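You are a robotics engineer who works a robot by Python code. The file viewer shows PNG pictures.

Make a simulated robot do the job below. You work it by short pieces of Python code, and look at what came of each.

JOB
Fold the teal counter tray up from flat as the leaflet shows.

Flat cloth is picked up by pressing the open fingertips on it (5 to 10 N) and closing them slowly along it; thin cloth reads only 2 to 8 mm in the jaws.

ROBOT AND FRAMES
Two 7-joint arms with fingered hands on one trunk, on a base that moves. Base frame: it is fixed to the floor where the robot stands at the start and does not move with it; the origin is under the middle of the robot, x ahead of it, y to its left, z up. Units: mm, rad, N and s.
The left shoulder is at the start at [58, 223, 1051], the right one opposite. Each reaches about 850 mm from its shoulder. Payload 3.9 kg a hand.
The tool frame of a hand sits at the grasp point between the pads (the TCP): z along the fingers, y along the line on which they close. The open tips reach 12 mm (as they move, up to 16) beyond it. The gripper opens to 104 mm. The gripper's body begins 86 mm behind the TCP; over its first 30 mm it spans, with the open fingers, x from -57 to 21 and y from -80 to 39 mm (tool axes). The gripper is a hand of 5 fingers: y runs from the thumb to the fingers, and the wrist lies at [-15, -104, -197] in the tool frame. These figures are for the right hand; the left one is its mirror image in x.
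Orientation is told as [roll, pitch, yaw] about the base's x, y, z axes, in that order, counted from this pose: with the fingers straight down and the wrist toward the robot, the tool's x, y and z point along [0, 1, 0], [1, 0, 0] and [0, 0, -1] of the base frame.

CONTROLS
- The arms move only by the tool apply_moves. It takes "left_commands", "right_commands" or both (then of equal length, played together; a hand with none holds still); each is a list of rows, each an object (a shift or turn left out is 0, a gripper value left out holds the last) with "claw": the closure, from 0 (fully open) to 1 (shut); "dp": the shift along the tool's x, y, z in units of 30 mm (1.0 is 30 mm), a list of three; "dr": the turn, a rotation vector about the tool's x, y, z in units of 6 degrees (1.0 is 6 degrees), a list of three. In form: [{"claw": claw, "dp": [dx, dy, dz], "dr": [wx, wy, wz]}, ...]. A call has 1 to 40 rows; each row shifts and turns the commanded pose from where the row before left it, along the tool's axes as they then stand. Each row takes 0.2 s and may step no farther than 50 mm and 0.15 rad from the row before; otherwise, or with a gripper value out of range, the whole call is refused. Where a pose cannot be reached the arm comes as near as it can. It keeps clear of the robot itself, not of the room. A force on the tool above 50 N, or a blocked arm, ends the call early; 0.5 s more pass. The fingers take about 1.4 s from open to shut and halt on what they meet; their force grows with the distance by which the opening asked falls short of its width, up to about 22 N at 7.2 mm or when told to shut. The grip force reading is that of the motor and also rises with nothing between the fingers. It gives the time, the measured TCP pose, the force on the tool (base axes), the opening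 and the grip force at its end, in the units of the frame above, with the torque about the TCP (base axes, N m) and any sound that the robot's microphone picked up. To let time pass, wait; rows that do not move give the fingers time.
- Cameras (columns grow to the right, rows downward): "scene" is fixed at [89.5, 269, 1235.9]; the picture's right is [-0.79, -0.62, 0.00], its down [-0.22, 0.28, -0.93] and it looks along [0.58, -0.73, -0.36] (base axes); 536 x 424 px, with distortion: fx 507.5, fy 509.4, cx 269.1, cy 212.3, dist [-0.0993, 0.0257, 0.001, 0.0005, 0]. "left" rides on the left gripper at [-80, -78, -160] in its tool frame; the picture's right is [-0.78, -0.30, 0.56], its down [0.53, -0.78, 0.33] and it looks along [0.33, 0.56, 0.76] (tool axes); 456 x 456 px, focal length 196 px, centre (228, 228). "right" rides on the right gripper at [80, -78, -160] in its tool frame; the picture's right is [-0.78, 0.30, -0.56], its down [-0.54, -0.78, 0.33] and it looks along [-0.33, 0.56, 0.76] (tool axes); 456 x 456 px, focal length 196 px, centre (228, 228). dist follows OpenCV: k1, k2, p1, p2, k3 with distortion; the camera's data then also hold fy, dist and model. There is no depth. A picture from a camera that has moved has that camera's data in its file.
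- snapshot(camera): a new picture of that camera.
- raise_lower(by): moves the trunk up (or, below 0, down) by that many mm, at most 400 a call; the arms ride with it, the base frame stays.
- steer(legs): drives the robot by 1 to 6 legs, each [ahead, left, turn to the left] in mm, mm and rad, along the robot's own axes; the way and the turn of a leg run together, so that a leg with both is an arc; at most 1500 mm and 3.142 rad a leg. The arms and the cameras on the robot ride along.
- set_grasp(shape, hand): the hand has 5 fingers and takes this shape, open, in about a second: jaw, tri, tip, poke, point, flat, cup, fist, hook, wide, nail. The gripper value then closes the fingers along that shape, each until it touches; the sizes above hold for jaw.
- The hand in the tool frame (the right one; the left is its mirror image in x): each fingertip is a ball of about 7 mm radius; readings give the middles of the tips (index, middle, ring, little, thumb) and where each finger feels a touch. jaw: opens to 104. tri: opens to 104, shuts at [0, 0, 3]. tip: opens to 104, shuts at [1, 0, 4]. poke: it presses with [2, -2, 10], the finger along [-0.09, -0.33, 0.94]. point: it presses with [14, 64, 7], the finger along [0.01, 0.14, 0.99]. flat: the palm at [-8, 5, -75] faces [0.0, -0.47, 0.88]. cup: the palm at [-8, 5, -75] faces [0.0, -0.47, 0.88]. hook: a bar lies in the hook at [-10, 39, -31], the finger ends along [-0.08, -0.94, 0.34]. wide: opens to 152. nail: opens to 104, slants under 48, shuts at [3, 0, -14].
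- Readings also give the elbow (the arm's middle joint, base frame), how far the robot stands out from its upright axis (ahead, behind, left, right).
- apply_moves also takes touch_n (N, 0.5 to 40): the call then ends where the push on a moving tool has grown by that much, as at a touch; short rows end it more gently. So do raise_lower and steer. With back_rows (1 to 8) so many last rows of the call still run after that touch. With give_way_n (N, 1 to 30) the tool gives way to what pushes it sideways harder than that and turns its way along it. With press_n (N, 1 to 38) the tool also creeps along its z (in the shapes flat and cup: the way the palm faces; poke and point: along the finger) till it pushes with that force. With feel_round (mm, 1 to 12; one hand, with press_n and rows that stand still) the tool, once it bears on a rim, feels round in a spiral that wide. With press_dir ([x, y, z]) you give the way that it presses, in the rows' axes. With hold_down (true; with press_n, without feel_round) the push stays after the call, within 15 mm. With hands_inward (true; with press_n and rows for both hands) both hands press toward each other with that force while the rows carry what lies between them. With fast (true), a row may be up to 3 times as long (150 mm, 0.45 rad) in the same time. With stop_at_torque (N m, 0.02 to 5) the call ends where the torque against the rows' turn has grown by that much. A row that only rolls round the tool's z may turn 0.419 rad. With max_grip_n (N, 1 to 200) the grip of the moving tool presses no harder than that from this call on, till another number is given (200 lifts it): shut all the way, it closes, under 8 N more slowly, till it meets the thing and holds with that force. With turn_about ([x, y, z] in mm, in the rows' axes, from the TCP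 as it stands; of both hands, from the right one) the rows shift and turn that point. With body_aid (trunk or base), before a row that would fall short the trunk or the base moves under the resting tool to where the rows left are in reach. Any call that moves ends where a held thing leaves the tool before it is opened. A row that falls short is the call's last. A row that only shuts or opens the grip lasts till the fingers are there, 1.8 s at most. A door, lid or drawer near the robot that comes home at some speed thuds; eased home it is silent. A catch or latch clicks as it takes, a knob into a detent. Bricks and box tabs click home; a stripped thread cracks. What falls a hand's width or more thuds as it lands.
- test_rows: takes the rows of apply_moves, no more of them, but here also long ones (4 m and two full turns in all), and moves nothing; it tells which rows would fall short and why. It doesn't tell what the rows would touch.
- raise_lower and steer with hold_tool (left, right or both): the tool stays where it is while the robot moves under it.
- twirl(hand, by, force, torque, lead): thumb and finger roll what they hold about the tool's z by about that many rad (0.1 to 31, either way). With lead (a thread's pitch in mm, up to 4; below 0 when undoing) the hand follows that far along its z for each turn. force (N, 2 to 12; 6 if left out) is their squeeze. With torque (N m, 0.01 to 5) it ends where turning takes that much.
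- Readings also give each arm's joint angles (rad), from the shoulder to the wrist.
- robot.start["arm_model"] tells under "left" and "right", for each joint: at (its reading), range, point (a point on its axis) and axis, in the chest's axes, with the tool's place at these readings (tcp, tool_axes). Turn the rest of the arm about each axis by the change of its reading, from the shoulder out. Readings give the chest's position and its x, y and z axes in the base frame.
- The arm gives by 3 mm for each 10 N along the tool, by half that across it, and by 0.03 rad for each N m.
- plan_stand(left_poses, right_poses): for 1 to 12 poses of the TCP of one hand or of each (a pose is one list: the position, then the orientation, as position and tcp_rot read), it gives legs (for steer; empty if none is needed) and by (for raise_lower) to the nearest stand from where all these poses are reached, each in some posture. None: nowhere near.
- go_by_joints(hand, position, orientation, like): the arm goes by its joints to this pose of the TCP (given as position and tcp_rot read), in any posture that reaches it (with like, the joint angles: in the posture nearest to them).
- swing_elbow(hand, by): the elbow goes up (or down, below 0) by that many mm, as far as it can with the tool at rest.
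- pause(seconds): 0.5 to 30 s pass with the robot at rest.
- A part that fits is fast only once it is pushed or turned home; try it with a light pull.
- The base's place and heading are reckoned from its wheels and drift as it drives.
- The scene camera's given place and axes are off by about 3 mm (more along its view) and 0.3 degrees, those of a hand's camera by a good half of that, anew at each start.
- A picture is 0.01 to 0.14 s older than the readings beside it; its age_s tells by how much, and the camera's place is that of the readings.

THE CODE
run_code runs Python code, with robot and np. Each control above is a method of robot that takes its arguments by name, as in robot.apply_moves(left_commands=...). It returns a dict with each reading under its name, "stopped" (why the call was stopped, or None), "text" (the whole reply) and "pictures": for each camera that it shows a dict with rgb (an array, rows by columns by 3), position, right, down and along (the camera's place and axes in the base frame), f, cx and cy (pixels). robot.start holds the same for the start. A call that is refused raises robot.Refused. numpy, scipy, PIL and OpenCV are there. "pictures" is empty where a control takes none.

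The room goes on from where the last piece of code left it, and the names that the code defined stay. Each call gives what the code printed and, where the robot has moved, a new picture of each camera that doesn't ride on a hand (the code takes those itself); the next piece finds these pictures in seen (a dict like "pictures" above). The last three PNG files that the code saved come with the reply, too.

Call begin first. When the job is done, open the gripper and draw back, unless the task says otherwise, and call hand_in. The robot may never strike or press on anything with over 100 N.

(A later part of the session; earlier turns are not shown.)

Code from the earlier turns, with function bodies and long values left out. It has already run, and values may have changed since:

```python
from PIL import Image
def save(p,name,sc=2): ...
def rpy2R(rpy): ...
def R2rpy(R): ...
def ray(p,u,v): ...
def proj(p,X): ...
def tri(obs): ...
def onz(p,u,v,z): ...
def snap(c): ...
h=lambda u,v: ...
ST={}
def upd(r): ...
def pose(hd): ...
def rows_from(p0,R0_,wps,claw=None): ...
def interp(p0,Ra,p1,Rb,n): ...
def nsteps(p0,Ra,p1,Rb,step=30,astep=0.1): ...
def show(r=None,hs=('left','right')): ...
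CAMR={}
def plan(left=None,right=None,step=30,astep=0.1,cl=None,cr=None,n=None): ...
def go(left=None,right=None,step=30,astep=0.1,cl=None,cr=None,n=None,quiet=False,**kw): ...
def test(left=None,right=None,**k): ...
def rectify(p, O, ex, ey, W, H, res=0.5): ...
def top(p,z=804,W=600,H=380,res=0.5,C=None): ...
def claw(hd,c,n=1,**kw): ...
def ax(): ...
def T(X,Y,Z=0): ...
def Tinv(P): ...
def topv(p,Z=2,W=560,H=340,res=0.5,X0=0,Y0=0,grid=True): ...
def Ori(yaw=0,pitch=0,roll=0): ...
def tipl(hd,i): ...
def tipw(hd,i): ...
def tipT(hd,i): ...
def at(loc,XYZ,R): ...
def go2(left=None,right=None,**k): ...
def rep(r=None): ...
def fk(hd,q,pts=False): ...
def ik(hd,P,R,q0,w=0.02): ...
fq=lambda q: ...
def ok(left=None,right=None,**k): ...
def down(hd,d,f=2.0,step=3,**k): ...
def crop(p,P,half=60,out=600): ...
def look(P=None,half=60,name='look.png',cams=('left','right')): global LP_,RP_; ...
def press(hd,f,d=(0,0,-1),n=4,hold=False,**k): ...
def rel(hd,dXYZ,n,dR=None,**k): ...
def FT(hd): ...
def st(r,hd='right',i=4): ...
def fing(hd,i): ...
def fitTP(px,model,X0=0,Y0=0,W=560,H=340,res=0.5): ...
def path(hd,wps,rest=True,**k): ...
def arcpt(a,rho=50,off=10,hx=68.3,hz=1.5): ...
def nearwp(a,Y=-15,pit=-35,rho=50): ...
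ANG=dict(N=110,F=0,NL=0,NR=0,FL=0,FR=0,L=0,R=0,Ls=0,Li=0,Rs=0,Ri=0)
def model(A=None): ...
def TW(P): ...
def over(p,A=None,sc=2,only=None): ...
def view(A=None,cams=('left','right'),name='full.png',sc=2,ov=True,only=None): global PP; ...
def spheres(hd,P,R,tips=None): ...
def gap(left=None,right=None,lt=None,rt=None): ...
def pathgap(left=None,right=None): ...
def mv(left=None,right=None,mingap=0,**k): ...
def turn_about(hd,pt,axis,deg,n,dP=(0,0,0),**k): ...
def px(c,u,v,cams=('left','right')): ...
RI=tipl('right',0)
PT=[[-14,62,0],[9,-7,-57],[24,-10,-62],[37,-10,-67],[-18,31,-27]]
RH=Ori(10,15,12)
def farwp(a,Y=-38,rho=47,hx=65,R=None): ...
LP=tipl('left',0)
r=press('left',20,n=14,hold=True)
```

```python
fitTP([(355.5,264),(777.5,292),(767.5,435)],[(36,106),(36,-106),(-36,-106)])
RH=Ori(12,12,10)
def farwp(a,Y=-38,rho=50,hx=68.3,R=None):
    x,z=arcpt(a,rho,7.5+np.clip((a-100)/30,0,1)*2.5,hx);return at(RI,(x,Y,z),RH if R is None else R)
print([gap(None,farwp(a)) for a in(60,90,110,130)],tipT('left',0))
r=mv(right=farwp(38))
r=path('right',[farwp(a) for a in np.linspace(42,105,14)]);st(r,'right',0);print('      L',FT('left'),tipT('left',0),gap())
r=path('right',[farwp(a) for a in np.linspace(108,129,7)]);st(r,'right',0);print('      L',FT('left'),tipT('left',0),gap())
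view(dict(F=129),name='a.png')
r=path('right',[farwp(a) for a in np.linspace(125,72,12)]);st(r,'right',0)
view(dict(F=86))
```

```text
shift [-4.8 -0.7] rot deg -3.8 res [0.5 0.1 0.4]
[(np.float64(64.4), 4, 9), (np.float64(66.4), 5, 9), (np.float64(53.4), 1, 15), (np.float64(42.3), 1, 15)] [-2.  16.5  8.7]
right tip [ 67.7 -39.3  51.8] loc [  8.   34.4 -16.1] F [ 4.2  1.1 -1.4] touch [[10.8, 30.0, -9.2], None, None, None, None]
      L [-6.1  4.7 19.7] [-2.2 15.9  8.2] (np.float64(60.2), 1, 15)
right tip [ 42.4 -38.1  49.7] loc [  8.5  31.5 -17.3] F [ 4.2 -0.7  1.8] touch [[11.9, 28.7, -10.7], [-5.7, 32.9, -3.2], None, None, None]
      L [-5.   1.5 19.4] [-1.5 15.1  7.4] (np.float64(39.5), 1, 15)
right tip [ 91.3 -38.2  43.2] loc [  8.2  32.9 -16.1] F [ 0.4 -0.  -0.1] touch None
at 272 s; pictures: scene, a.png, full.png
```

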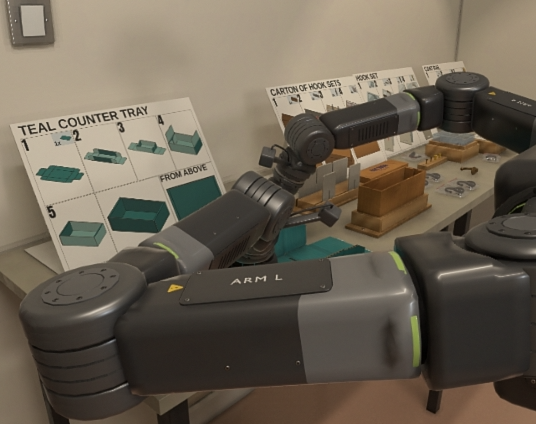

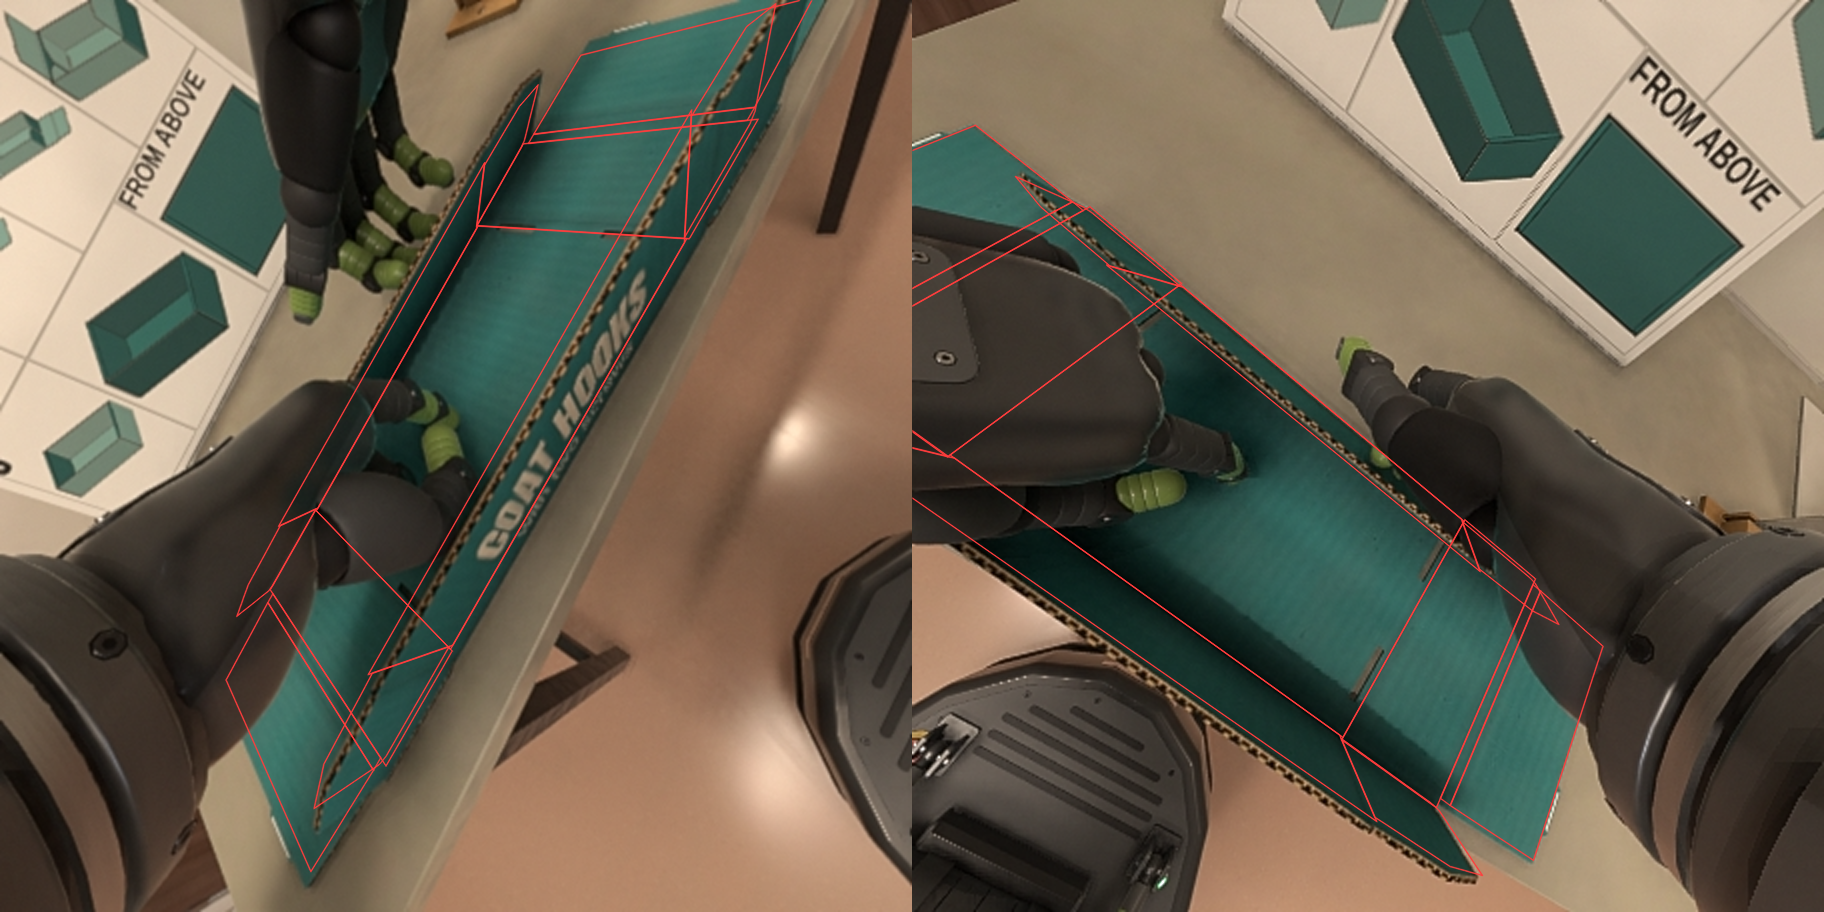

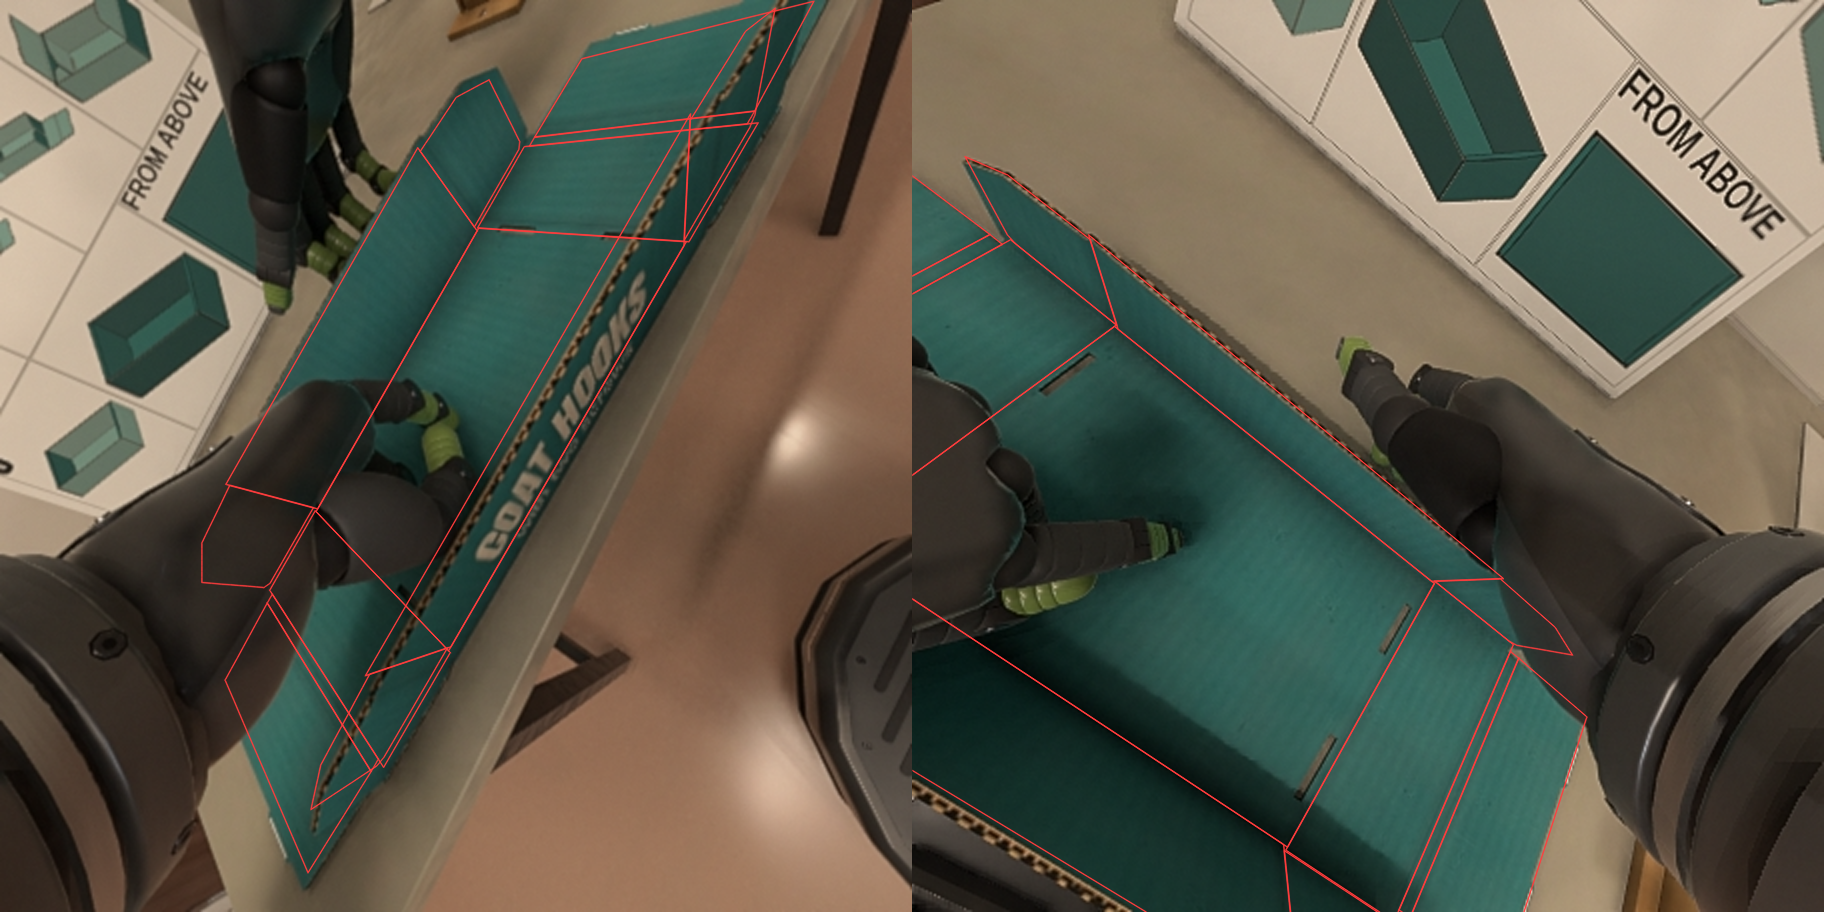

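```python
DZ={'left':4.5,'right':1.5}
def snap(c):
    p=dict(robot.snapshot(camera=c)['pictures'][c])
    if c in DZ:
        Rc=np.stack([p['right'],p['down'],p['along']],1);Rt=Rc@CAMR[c].T
        p['position']=np.array(p['position'])+Rt[:,2]*DZ[c]
    return p
r=rel('right',(5,-10,35),3)
r=mv(right=at(RI,(60,-150,110),Ori(20,5,5)))
view(dict(F=86,N=80));A1=PP
r=upd(robot.pause(seconds=25));rep(r)
view(dict(F=86,N=80),name='a.png')
d=np.abs(A1['right']['rgb'].astype(int)-PP['right']['rgb']).sum(2);Image.fromarray(np.clip(d*2,0,255).astype(np.uint8)).resize((912,912)).save('b.png')
```

```text
left idx [-2.7 13.8  8.8] thb [-29.7  26.3  37.8] F [-2.3  3.6 20.5] w 95.8 {'left_touch': [[-13.6, 68.2, 5.3], None, None, None, None]}
  right idx [  60.9 -151.1  109.5] thb [  63.9 -107.7  137.7] F [0.  0.5 0. ] w 39.9 {}
at 299 s; pictures: scene, full.png, a.png, b.png
```

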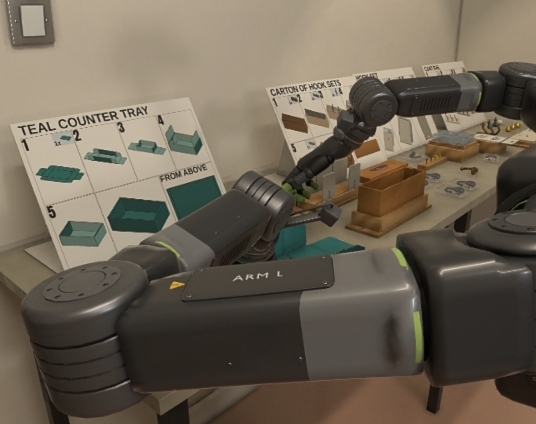

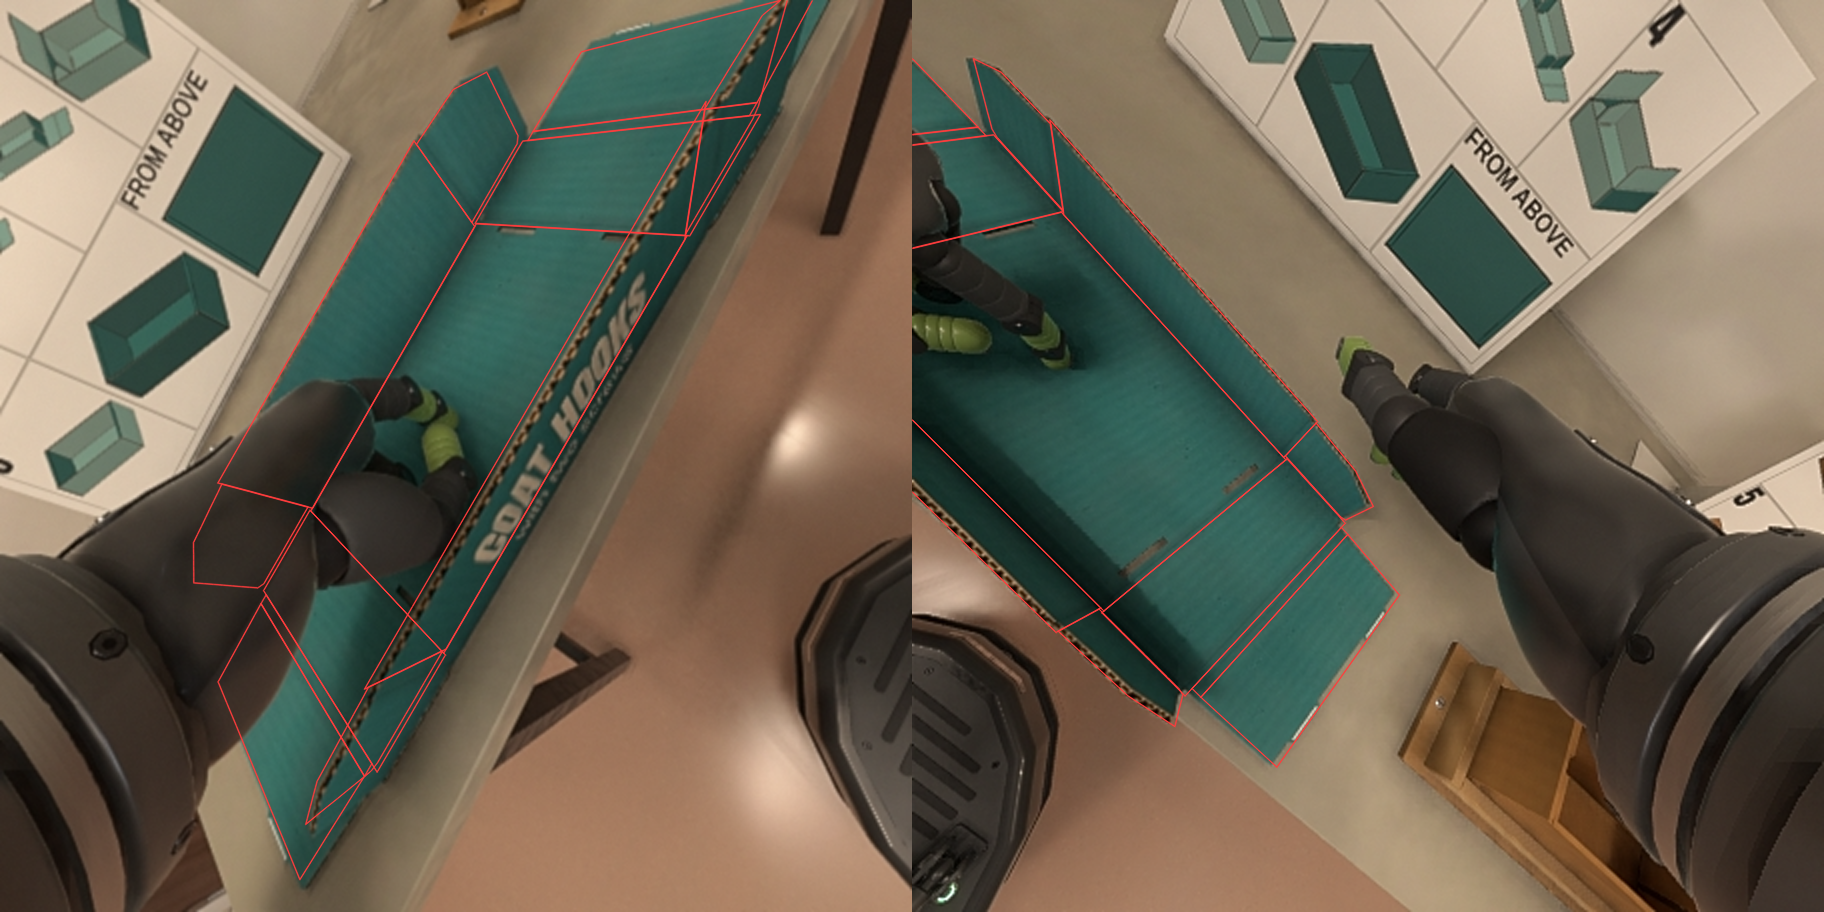

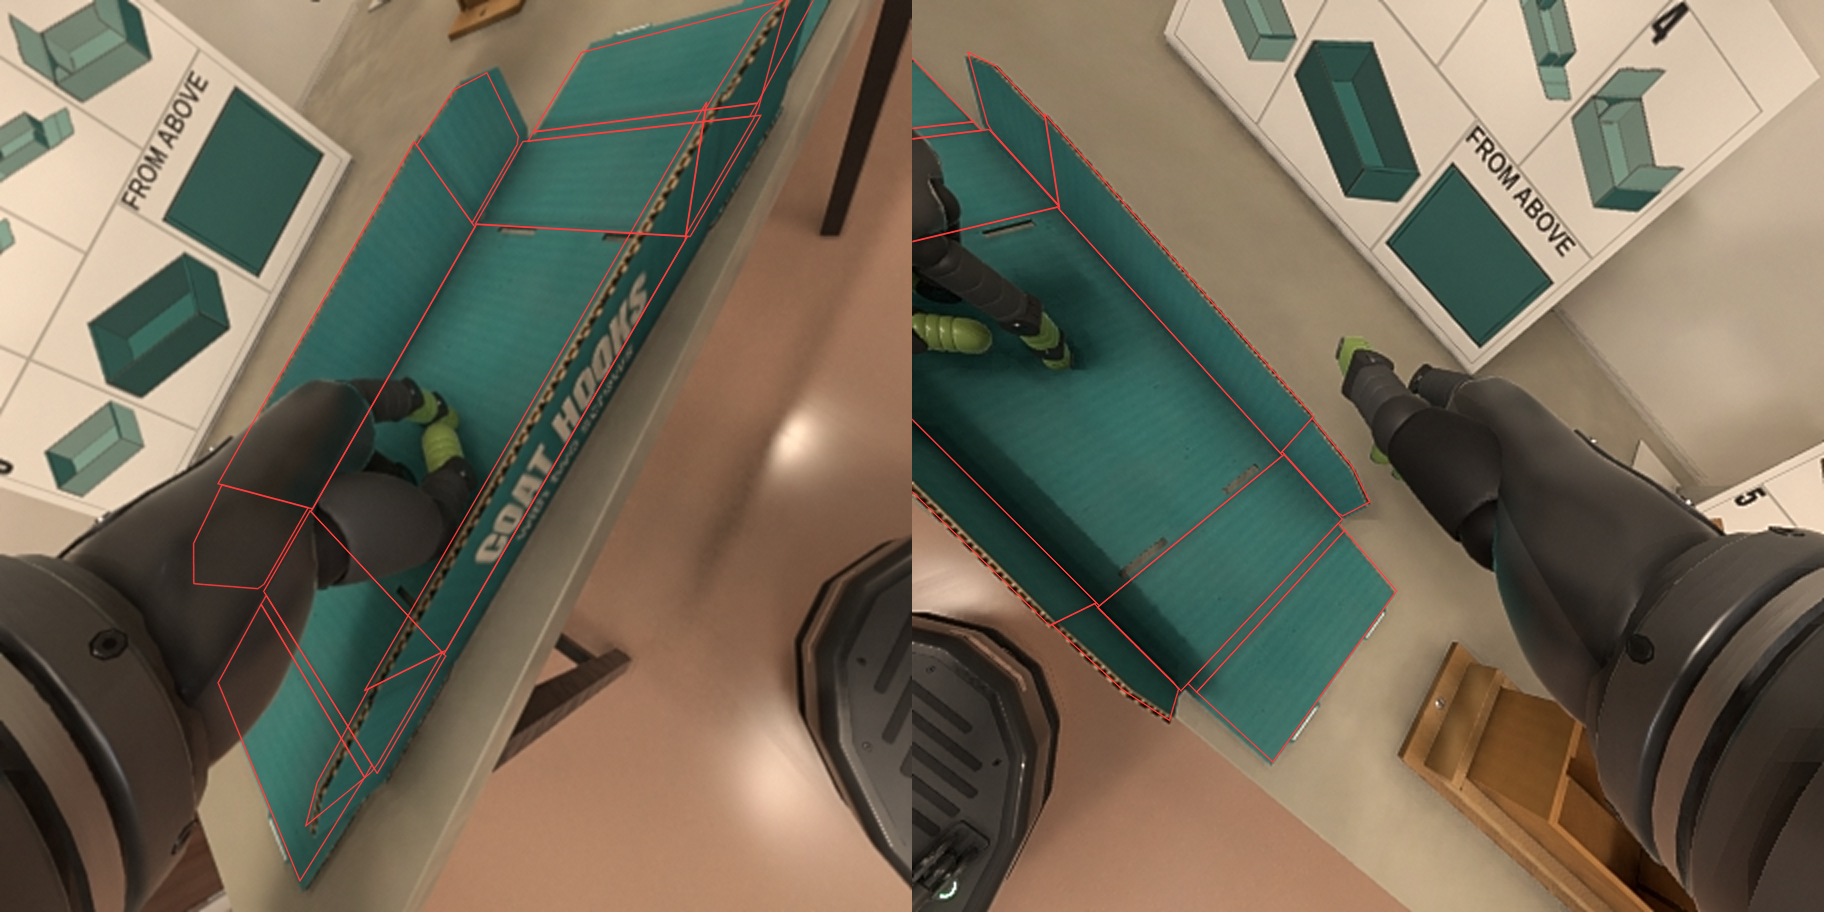

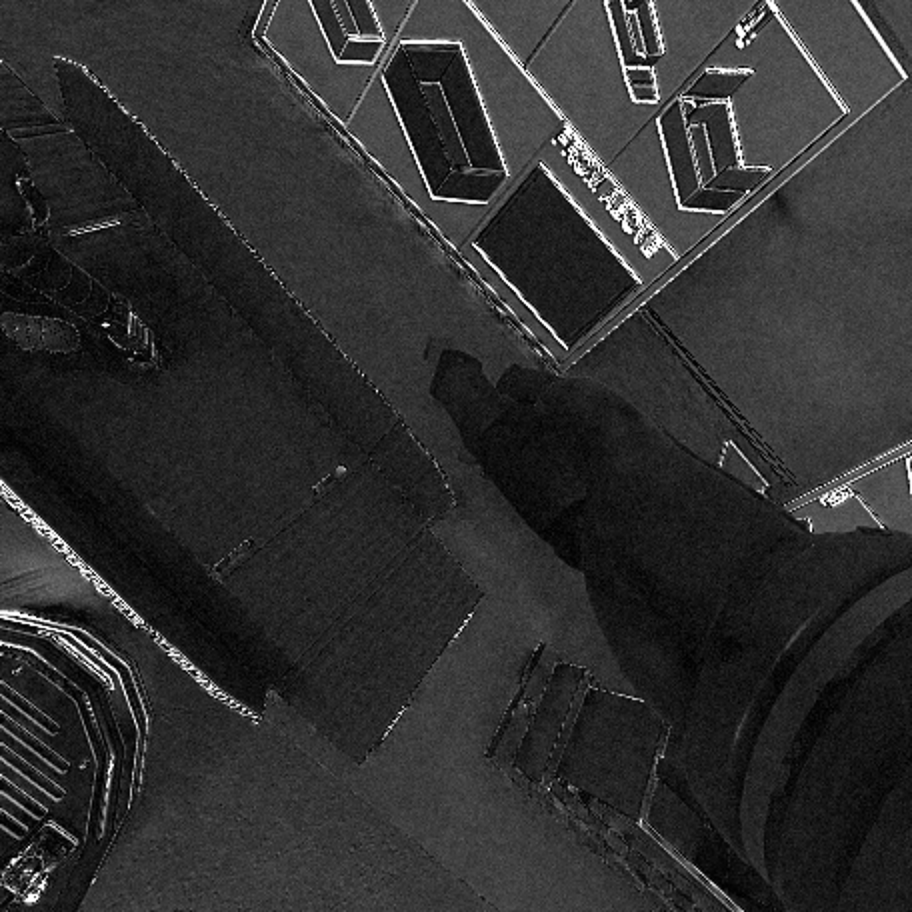

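```python
upd(robot.set_grasp(shape='point',hand='right'));RP=tipl('right',0);print(ST['right_fingertips'])
# extra spheres of the pointing hand (right-hand signs), for clearance to the card
PSPH=[((14,62,1),7),((13,58,-20),8),((12,55,-40),9),((10,52,-80),12),((18,33,-26),9),((22,8,-32),10),((22,-12,-55),12),((18,-30,-90),18),
      ((-10,32,-38),9),((-10,8,-36),8),((-10,-8,-54),7),((-27,30,-42),9),((-26,6,-42),8),((-25,-10,-60),7),((-42,24,-50),9),((-38,4,-48),8),((-36,-10,-64),7),((-15,20,-110),36),((-15,-25,-135),38)]
def sph(hd,ps,S=PSPH):
    m=np.array([-1,1,1]) if hd=='left' else np.ones(3)
    return [(Tinv(ps[0]+ps[1]@(np.array(c)*m)),r) for c,r in S]
def polydist(p,poly):
    n=np.cross(poly[1]-poly[0],poly[2]-poly[1]);n/=np.linalg.norm(n);d=(p-poly[0])@n;q=p-d*n;inside=True;best=1e9
    for i in range(len(poly)):
        a,b=poly[i],poly[(i+1)%len(poly)]
        if np.cross(b-a,q-a)@n<0: inside=False
        t=np.clip((p-a)@(b-a)/((b-a)@(b-a)),0,1);best=min(best,np.linalg.norm(p-a-t*(b-a)))
    return abs(d) if inside else best
def cardgap(hd,ps,A=None,S=PSPH,skip=(0,),only=None):
    M=model(A);out=[]
    for i,(c,r) in enumerate(sph(hd,ps,S)):
        if i in skip: continue
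        for k,poly in M.items():
            if only and k not in only: continue
            out.append((round(float(polydist(c,poly)-r-1.5),1),i,k))
    return min(out)
ANG.update(N=81,F=87)
def nearp(a,Y=-30,rho=50,R=None):
    x,z=arcpt(a,rho,8.5);return at(RP,(-x,Y,z),Ori(25,-15) if R is None else R)
for X,Y,yaw,pit,roll in[(48,25,-40,12,0),(40,25,-50,12,0),(30,25,-60,12,0),(20,25,-70,12,0),(10,25,-80,12,0),(25,25,-70,12,-8),(35,25,-55,18,0)]:
    t=at(PT[0],(X,Y,8),Ori(yaw,pit,roll))
    print(X,Y,yaw,pit,roll,cardgap('left',t,dict(N=135),only=('N','NL')),cardgap('left',t,only=('F','FL')),[gap(t,nearp(a)) for a in(80,133)])
```

```text
[[14.2, 67.0, -1.5], [-9.0, -7.5, -54.5], [-24.4, -9.8, -58.3], [-37.3, -10.3, -61.3], [17.9, 33.9, -28.2]]
48 25 -40 12 0 (20.7, 5, 'N') (-2.3, 14, 'F') [(np.float64(82.6), 9, 0), (np.float64(76.8), 15, 11)]
40 25 -50 12 0 (17.5, 5, 'N') (-4.5, 14, 'F') [(np.float64(98.5), 9, 0), (np.float64(75.7), 15, 11)]
30 25 -60 12 0 (13.3, 5, 'N') (-3.9, 14, 'F') [(np.float64(106.0), 15, 11), (np.float64(73.7), 15, 11)]
20 25 -70 12 0 (10.1, 5, 'N') (-2.3, 14, 'F') [(np.float64(102.4), 15, 11), (np.float64(70.3), 11, 11)]
10 25 -80 12 0 (7.6, 5, 'N') (0.6, 14, 'F') [(np.float64(95.5), 0, 11), (np.float64(62.8), 0, 11)]
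25 25 -70 12 -8 (19.4, 5, 'N') (-7.8, 14, 'F') [(np.float64(109.9), 15, 11), (np.float64(73.8), 11, 11)]
35 25 -55 18 0 (19.0, 5, 'N') (-6.0, 14, 'F') [(np.float64(102.5), 9, 0), (np.float64(73.6), 15, 11)]
at 301 s; pictures: scene
```

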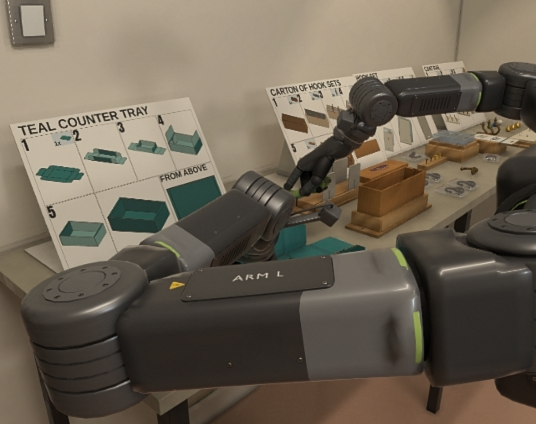

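```python
r=rel('left',(0,0,12),3)
LP=tipl('left',0)
t=at(LP,(30,18,17),Ori(-45,8));print(cardgap('left',t,only=('F','FL')),cardgap('left',at(LP,(30,18,8),Ori(-45,8)),dict(N=135),only=('N','NL')))
r=mv(left=t)
r=press('left',18,n=14,hold=True);st(r,'left',0)
RP=tipl('right',0)
r=mv(right=at(RP,(-100,-110,110),Ori(25,-15)))
r=mv(right=at(RP,(-105,-30,95),Ori(25,-15)))
r=mv(right=nearp(68),step=15);RP=tipl('right',0);st(r,'right',0)
r=path('right',[nearp(a) for a in np.linspace(72,132,16)]);st(r,'right',0);print('      L',FT('left'),tipT('left',0),gap())
view(dict(N=132),name='a.png')
r=path('right',[nearp(a) for a in np.linspace(127,72,12)]);st(r,'right',0)
view(dict(N=88))
```

```text
(14.1, 14, 'F') (3.0, 5, 'N')
left tip [32.3 15.6  8.4] loc [-13.7  62.5   0.4] F [-4.   5.3 19.3] touch [[-14.4, 68.4, 5.1], None, None, None, None]
TEST: right hand would fall short: row 6, 7 (row 6: joint 4 at its end (1 is at the shoulder); short by 27.0 mm and 0.052 rad; the last pose is in reach with the trunk moved by 150.0 mm; with body_aid the robot looks for a place from which the rows are in reach)
Traceback (most recent call last):
  File "code48", line 8, in <module>
    r=mv(right=at(RP,(-100,-110,110),Ori(25,-15)))
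  File "code33", line 12, in mv
    if not ok(left,right,**kk): raise RuntimeError('not in reach')
                                ^^^^^^^^^^^^^^^^^^^^^^^^^^^^^^^^^^
RuntimeError: not in reach
at 306 s; pictures: scene
```

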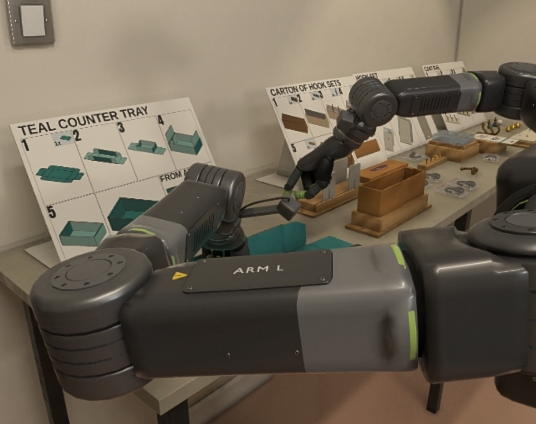

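```python
RN=Ori(20,-3)
def reach(hd,t):
    q,e=ik(hd,*t,np.array(ST[hd+'_joint angles']));return fq(q),round(e,3)
for t in(at(RP,(-100,-60,95),RN),nearp(68,R=RN),nearp(132,R=RN)): print(reach('right',t),gap(None,t))
r=mv(right=at(RP,(-60,-90,105),RN))
r=mv(right=at(RP,(-98,-35,85),RN))
r=mv(right=nearp(68,R=RN),step=15);RP=tipl('right',0);st(r,'right',0)
r=path('right',[nearp(a,R=RN) for a in np.linspace(72,132,16)]);st(r,'right',0);print('      L',FT('left'),tipT('left',0),gap())
view(dict(N=132),name='a.png')
r=path('right',[nearp(a,R=RN) for a in np.linspace(127,72,12)]);st(r,'right',0)
view(dict(N=88))
```

```text
([2.04, 0.65, -1.73, 2.51, 1.06, -1.41, 1.66], np.float64(0.083)) (np.float64(85.5), 9, 0)
([1.81, 0.53, -1.76, 2.48, 0.8, -1.51, 1.73], np.float64(0.001)) (np.float64(75.0), 9, 4)
([1.83, 0.59, -1.77, 2.33, 0.82, -1.36, 1.58], np.float64(0.0)) (np.float64(62.3), 15, 11)
right tip [-94.9 -31.1  43.4] loc [14.4 63.7 -0.5] F [0.1 0.1 0.3] touch None
right tip [-38.7 -29.3  45.8] loc [14.2 66.7 -0.8] F [-5.4 -0.4  2.5] touch [[10.5, 73.8, 3.0], None, None, None, None]
      L [ 2.6 -1.4 20.3] [34.7 14.4  7.8] (np.float64(61.1), 15, 11)
right tip [-92.2 -32.3  45.2] loc [13.2 61.4 -0.2] F [-0.3  0.8  0.6] touch None
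at 319 s; pictures: scene, a.png, full.png
```

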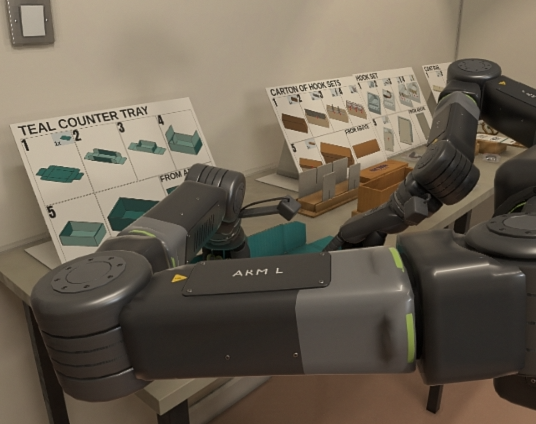

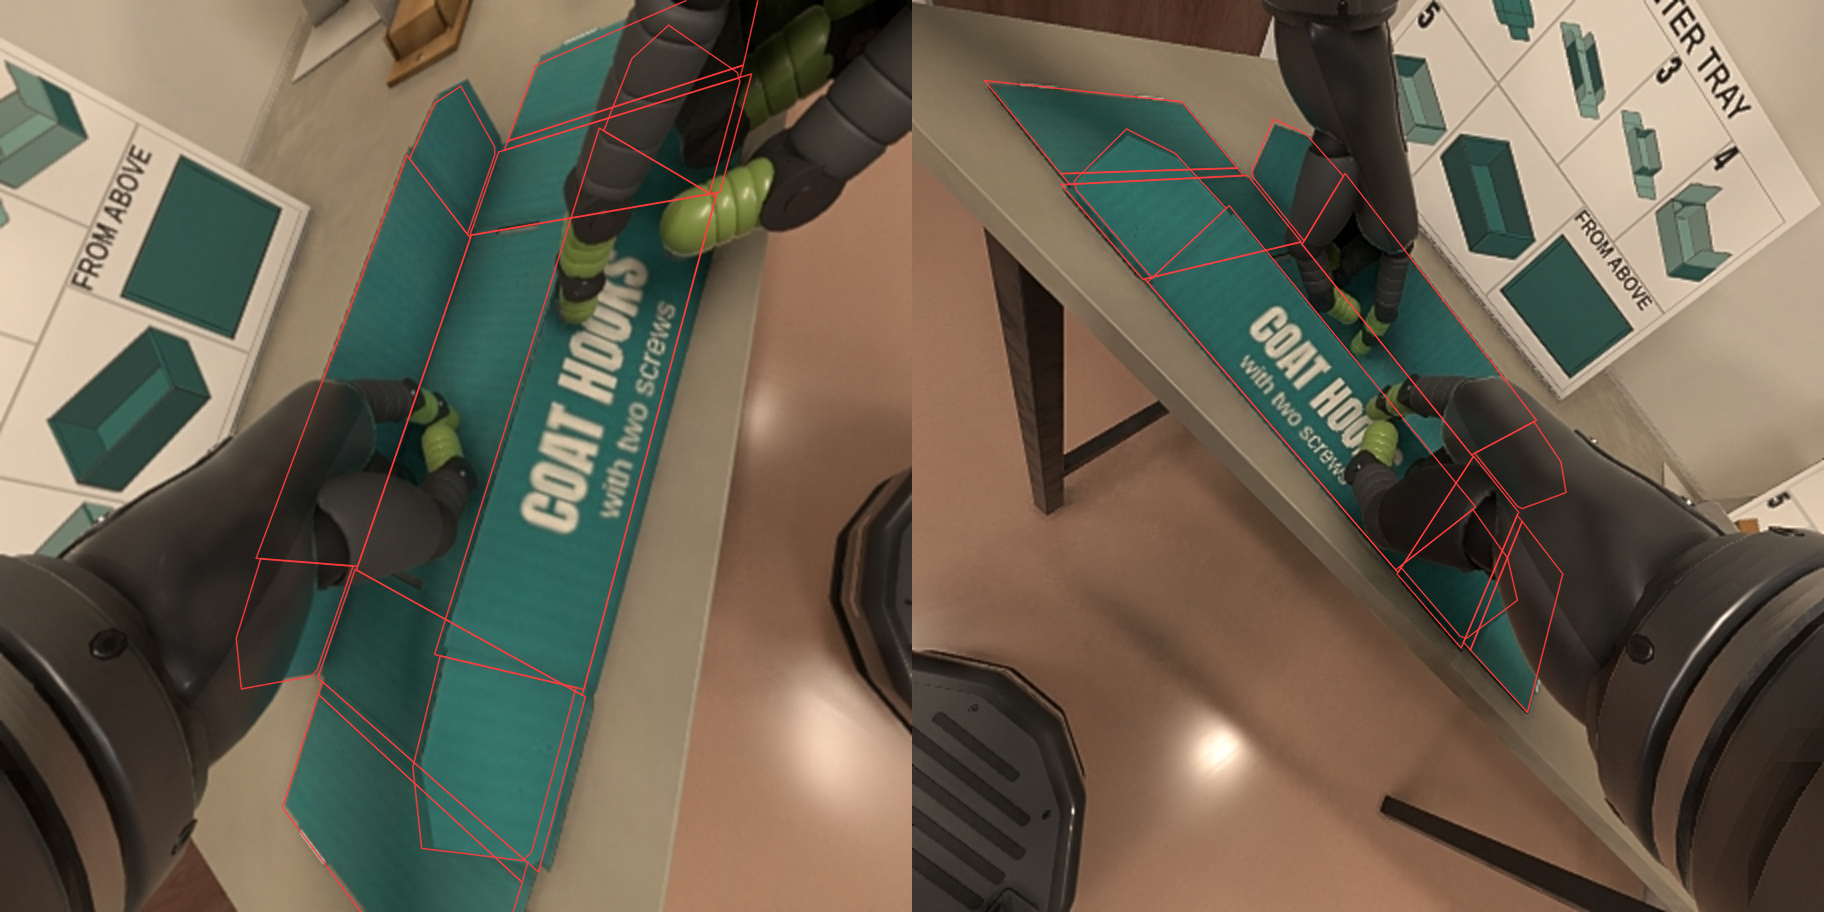

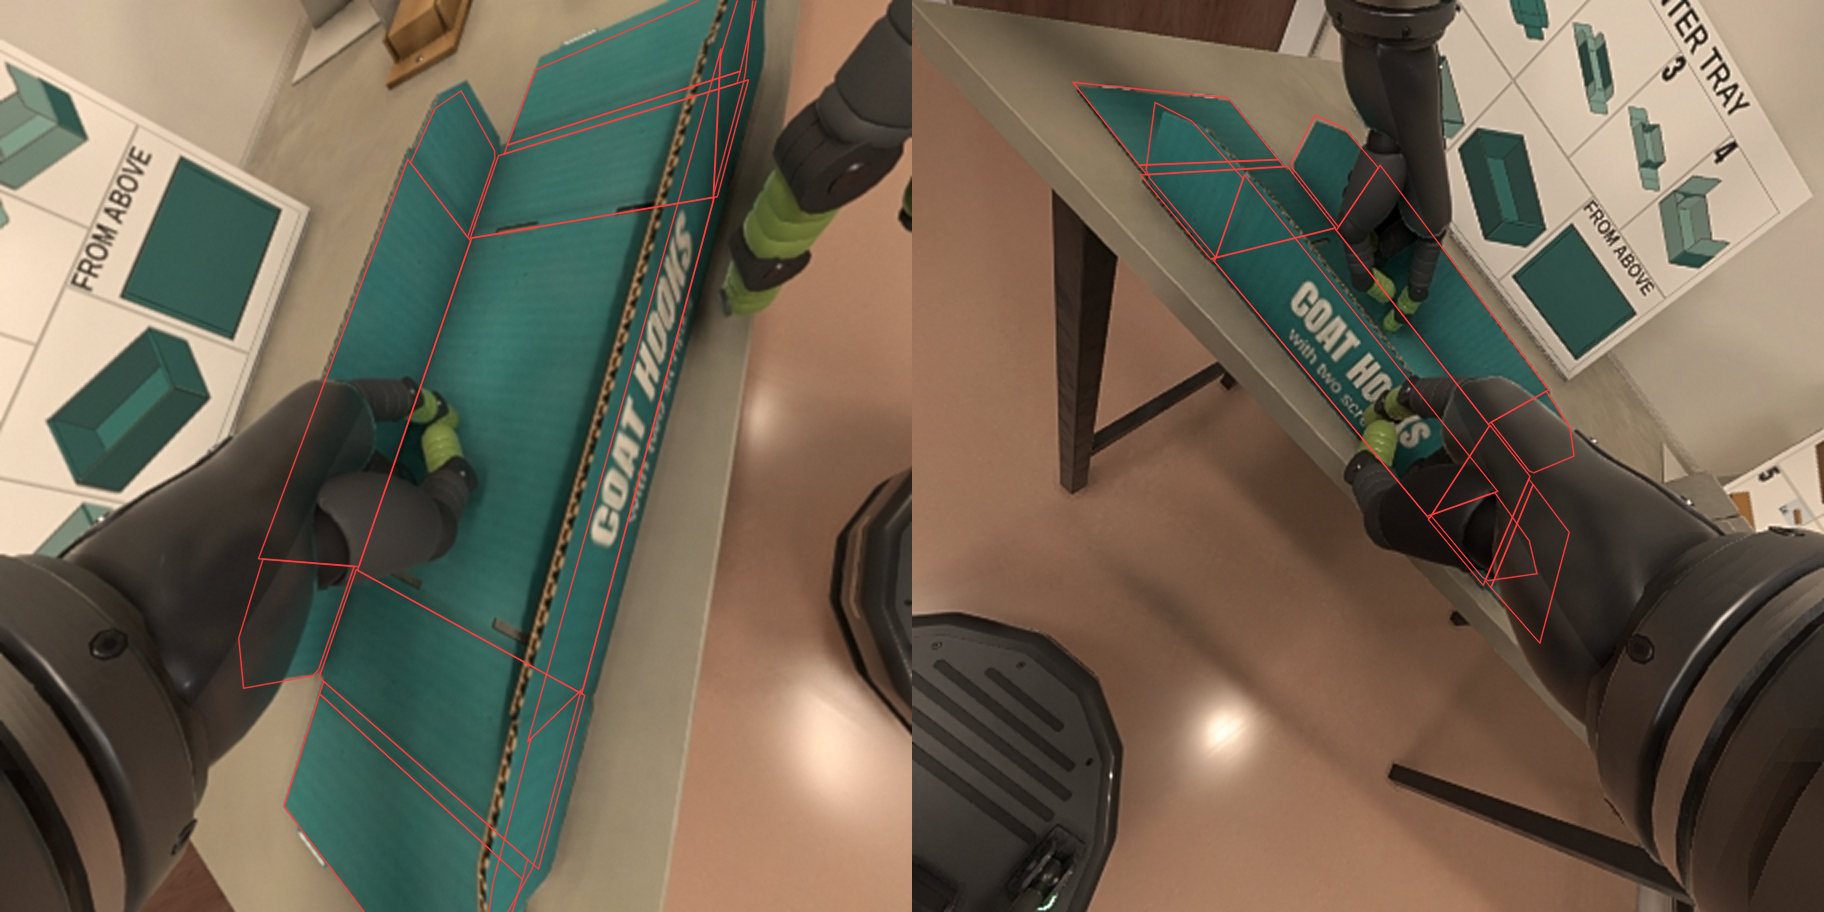

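```python
r=rel('right',(0,0,45),3)
r=mv(right=at(RP,(30,-120,130),Ori(50,5)))
view(dict(N=93,F=87),cams=('right',),sc=3)
Image.fromarray(np.vstack([topv(PP['right'],Z=2.5,H=240),topv(PP['right'],Z=63.5,H=240)])).save('a.png');print(Tinv(PP['right']['position']))
```

```text
[-102.2 -175.   300.2]
at 323 s; pictures: scene, full.png, a.png
```

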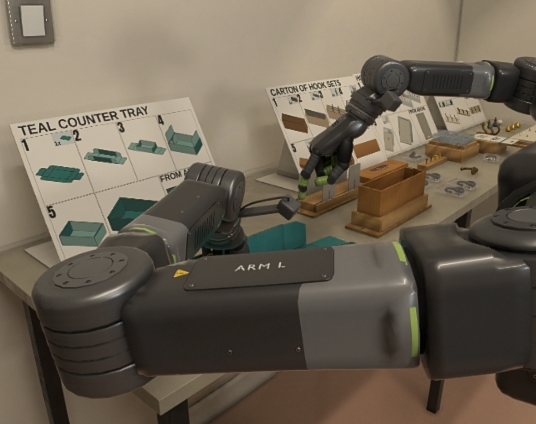

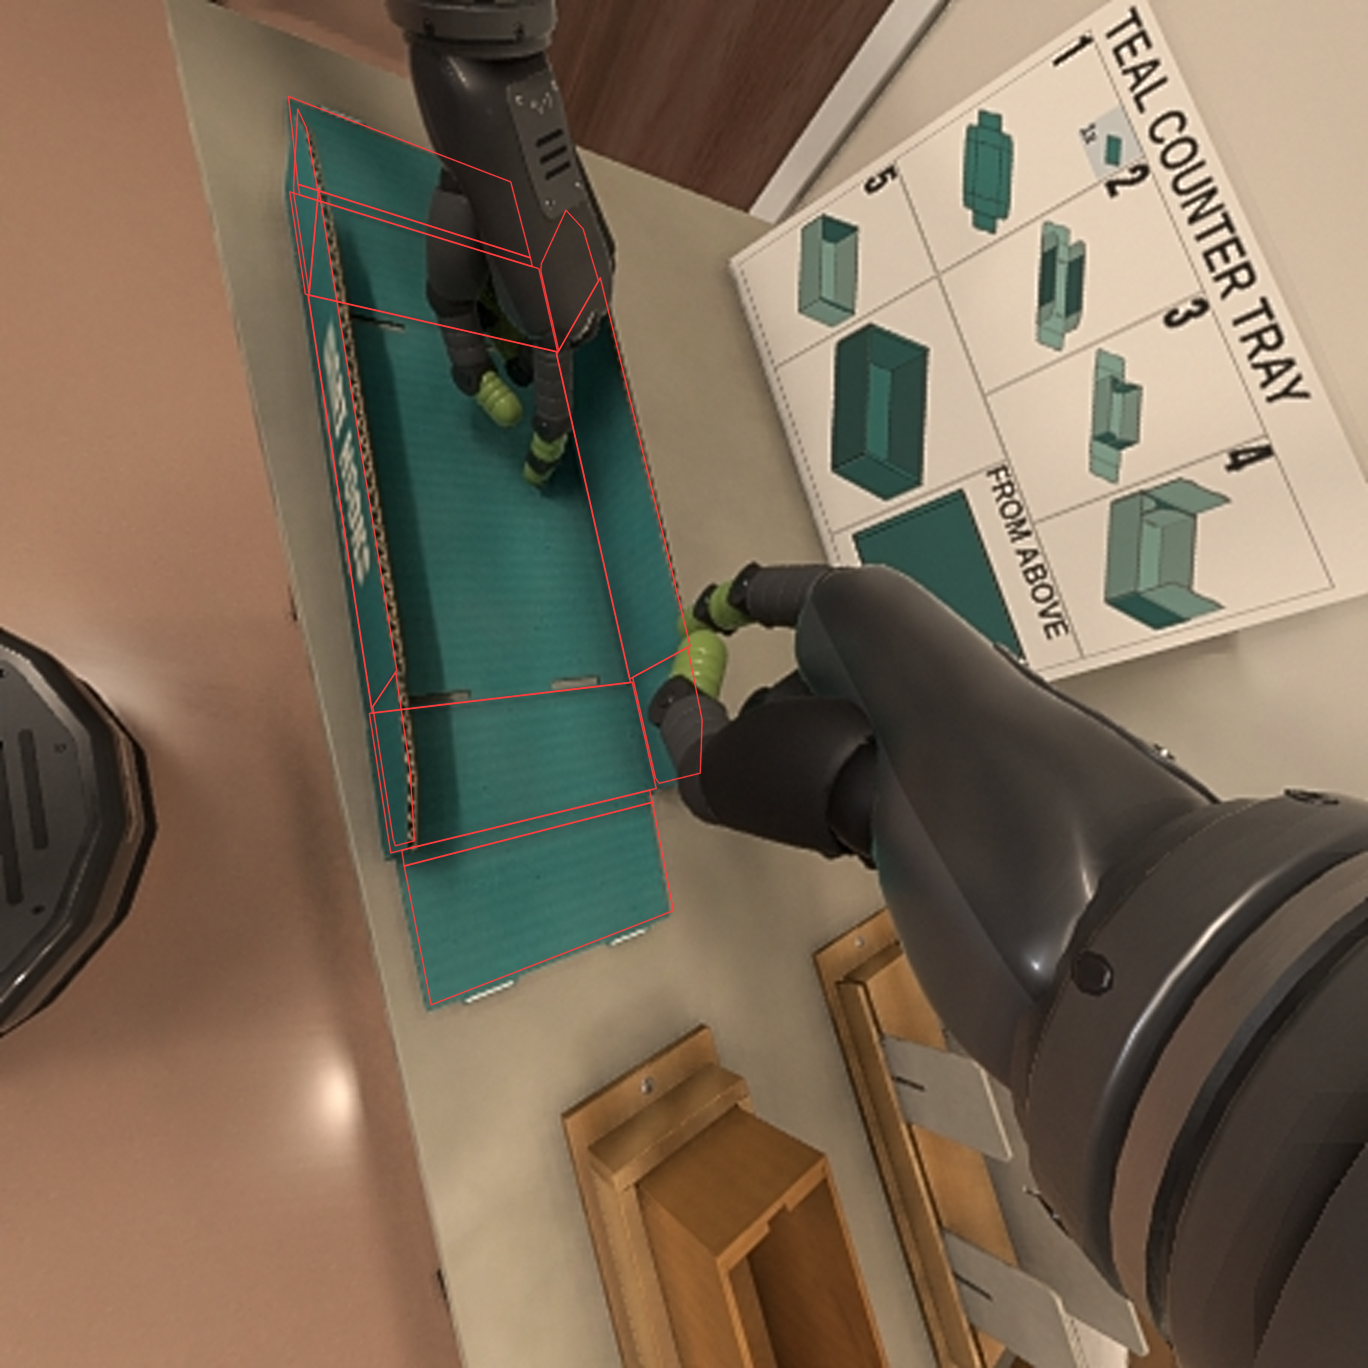

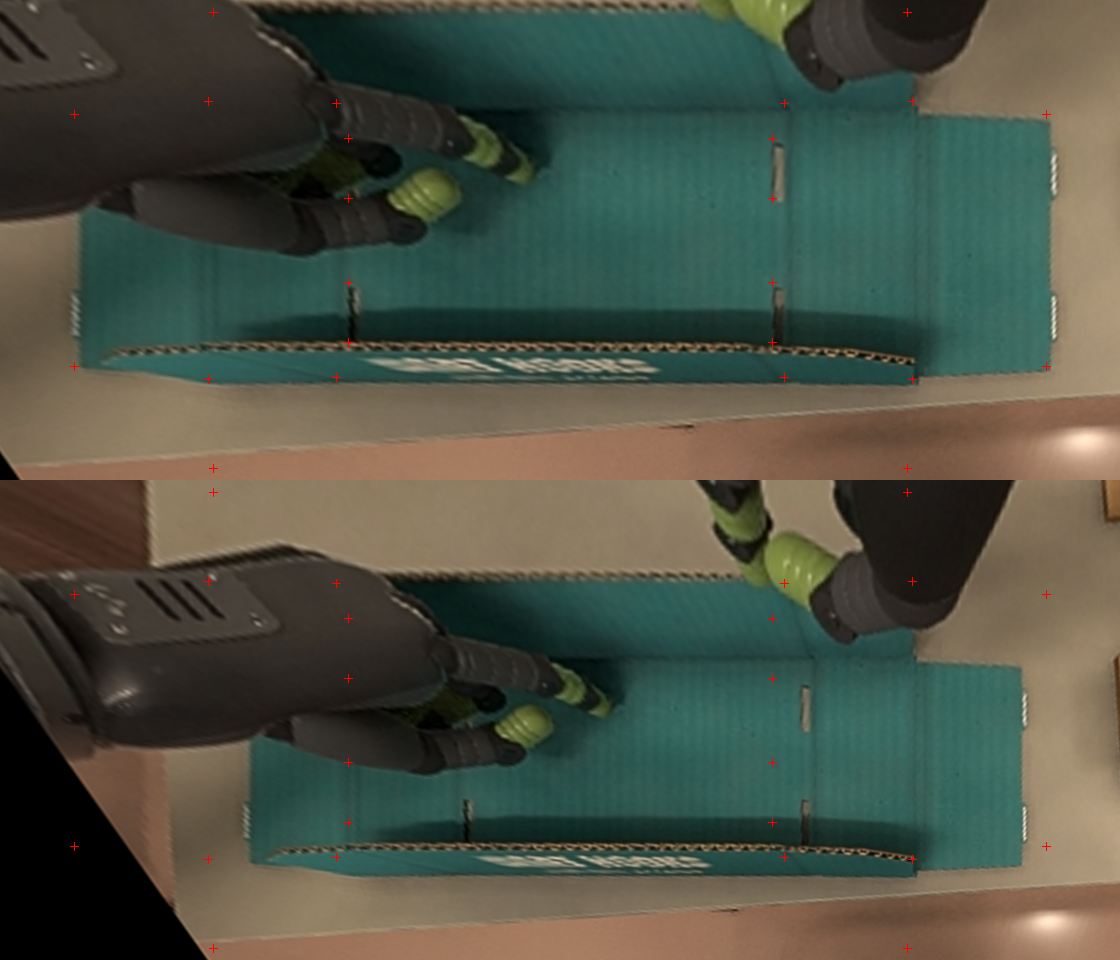

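```python
RN2=Ori(25,6)
def nearin(a,Y=-40,rho=52):
    x,z=arcpt(a,rho,-7.5);return at(RP,(-x,Y,z),RN2)
RP=tipl('right',0)
print(gap(None,nearin(108)),cardgap('right',nearin(108),dict(N=97)),cardgap('right',nearin(54),dict(N=54)),reach('right',nearin(54)))
x,z=arcpt(108,52,-7.5)
r=mv(right=at(RP,(-x,-40,85),RN2));r=mv(right=nearin(108),step=12)
for a0,a1 in((104,75),(72,62),(60,55)):
    r=path('right',[nearin(a) for a in np.linspace(a0,a1,6)]);print(a1,end=' ');st(r,'right',0)
view(dict(N=55),name='full.png')
r=path('right',[nearin(a) for a in np.linspace(60,106,10)]);st(r,'right',0)
r=rel('right',(0,0,40),3)
def walls():
    r=mv(right=at(RP,(30,-120,130),Ori(50,5)))
    p=snap('right');Image.fromarray(np.vstack([topv(p,Z=2.5,H=240),topv(p,Z=63.5,H=240)])).save('a.png')
walls()
```

```text
(np.float64(65.0), 9, 9) (4.9, 1, 'N') (9.7, 1, 'N') ([1.85, 0.62, -1.69, 2.39, 1.07, -1.38, 1.46], np.float64(0.001))
75 right tip [-75.5 -39.3  53. ] loc [14.4 63.1  0.5] F [ 2.2  0.7 -0.8] touch [[17.8, 57.2, 2.5], None, None, None, None]
62 right tip [-87.1 -41.   51.7] loc [14.4 63.1  0.5] F [2.9 1.  0.2] touch [[15.9, 59.9, 2.6], None, None, None, None]
55 right tip [-92.2 -41.3  46.9] loc [14.  62.2  0.1] F [ 1.  -0.7  0.7] touch [[15.8, 57.0, 3.1], None, None, None, None]
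right tip [-48.4 -38.1  48.6] loc [14.  62.3  0.4] F [ 0.2 -0.6  1.4] touch None
at 341 s; pictures: scene, full.png, a.png
```

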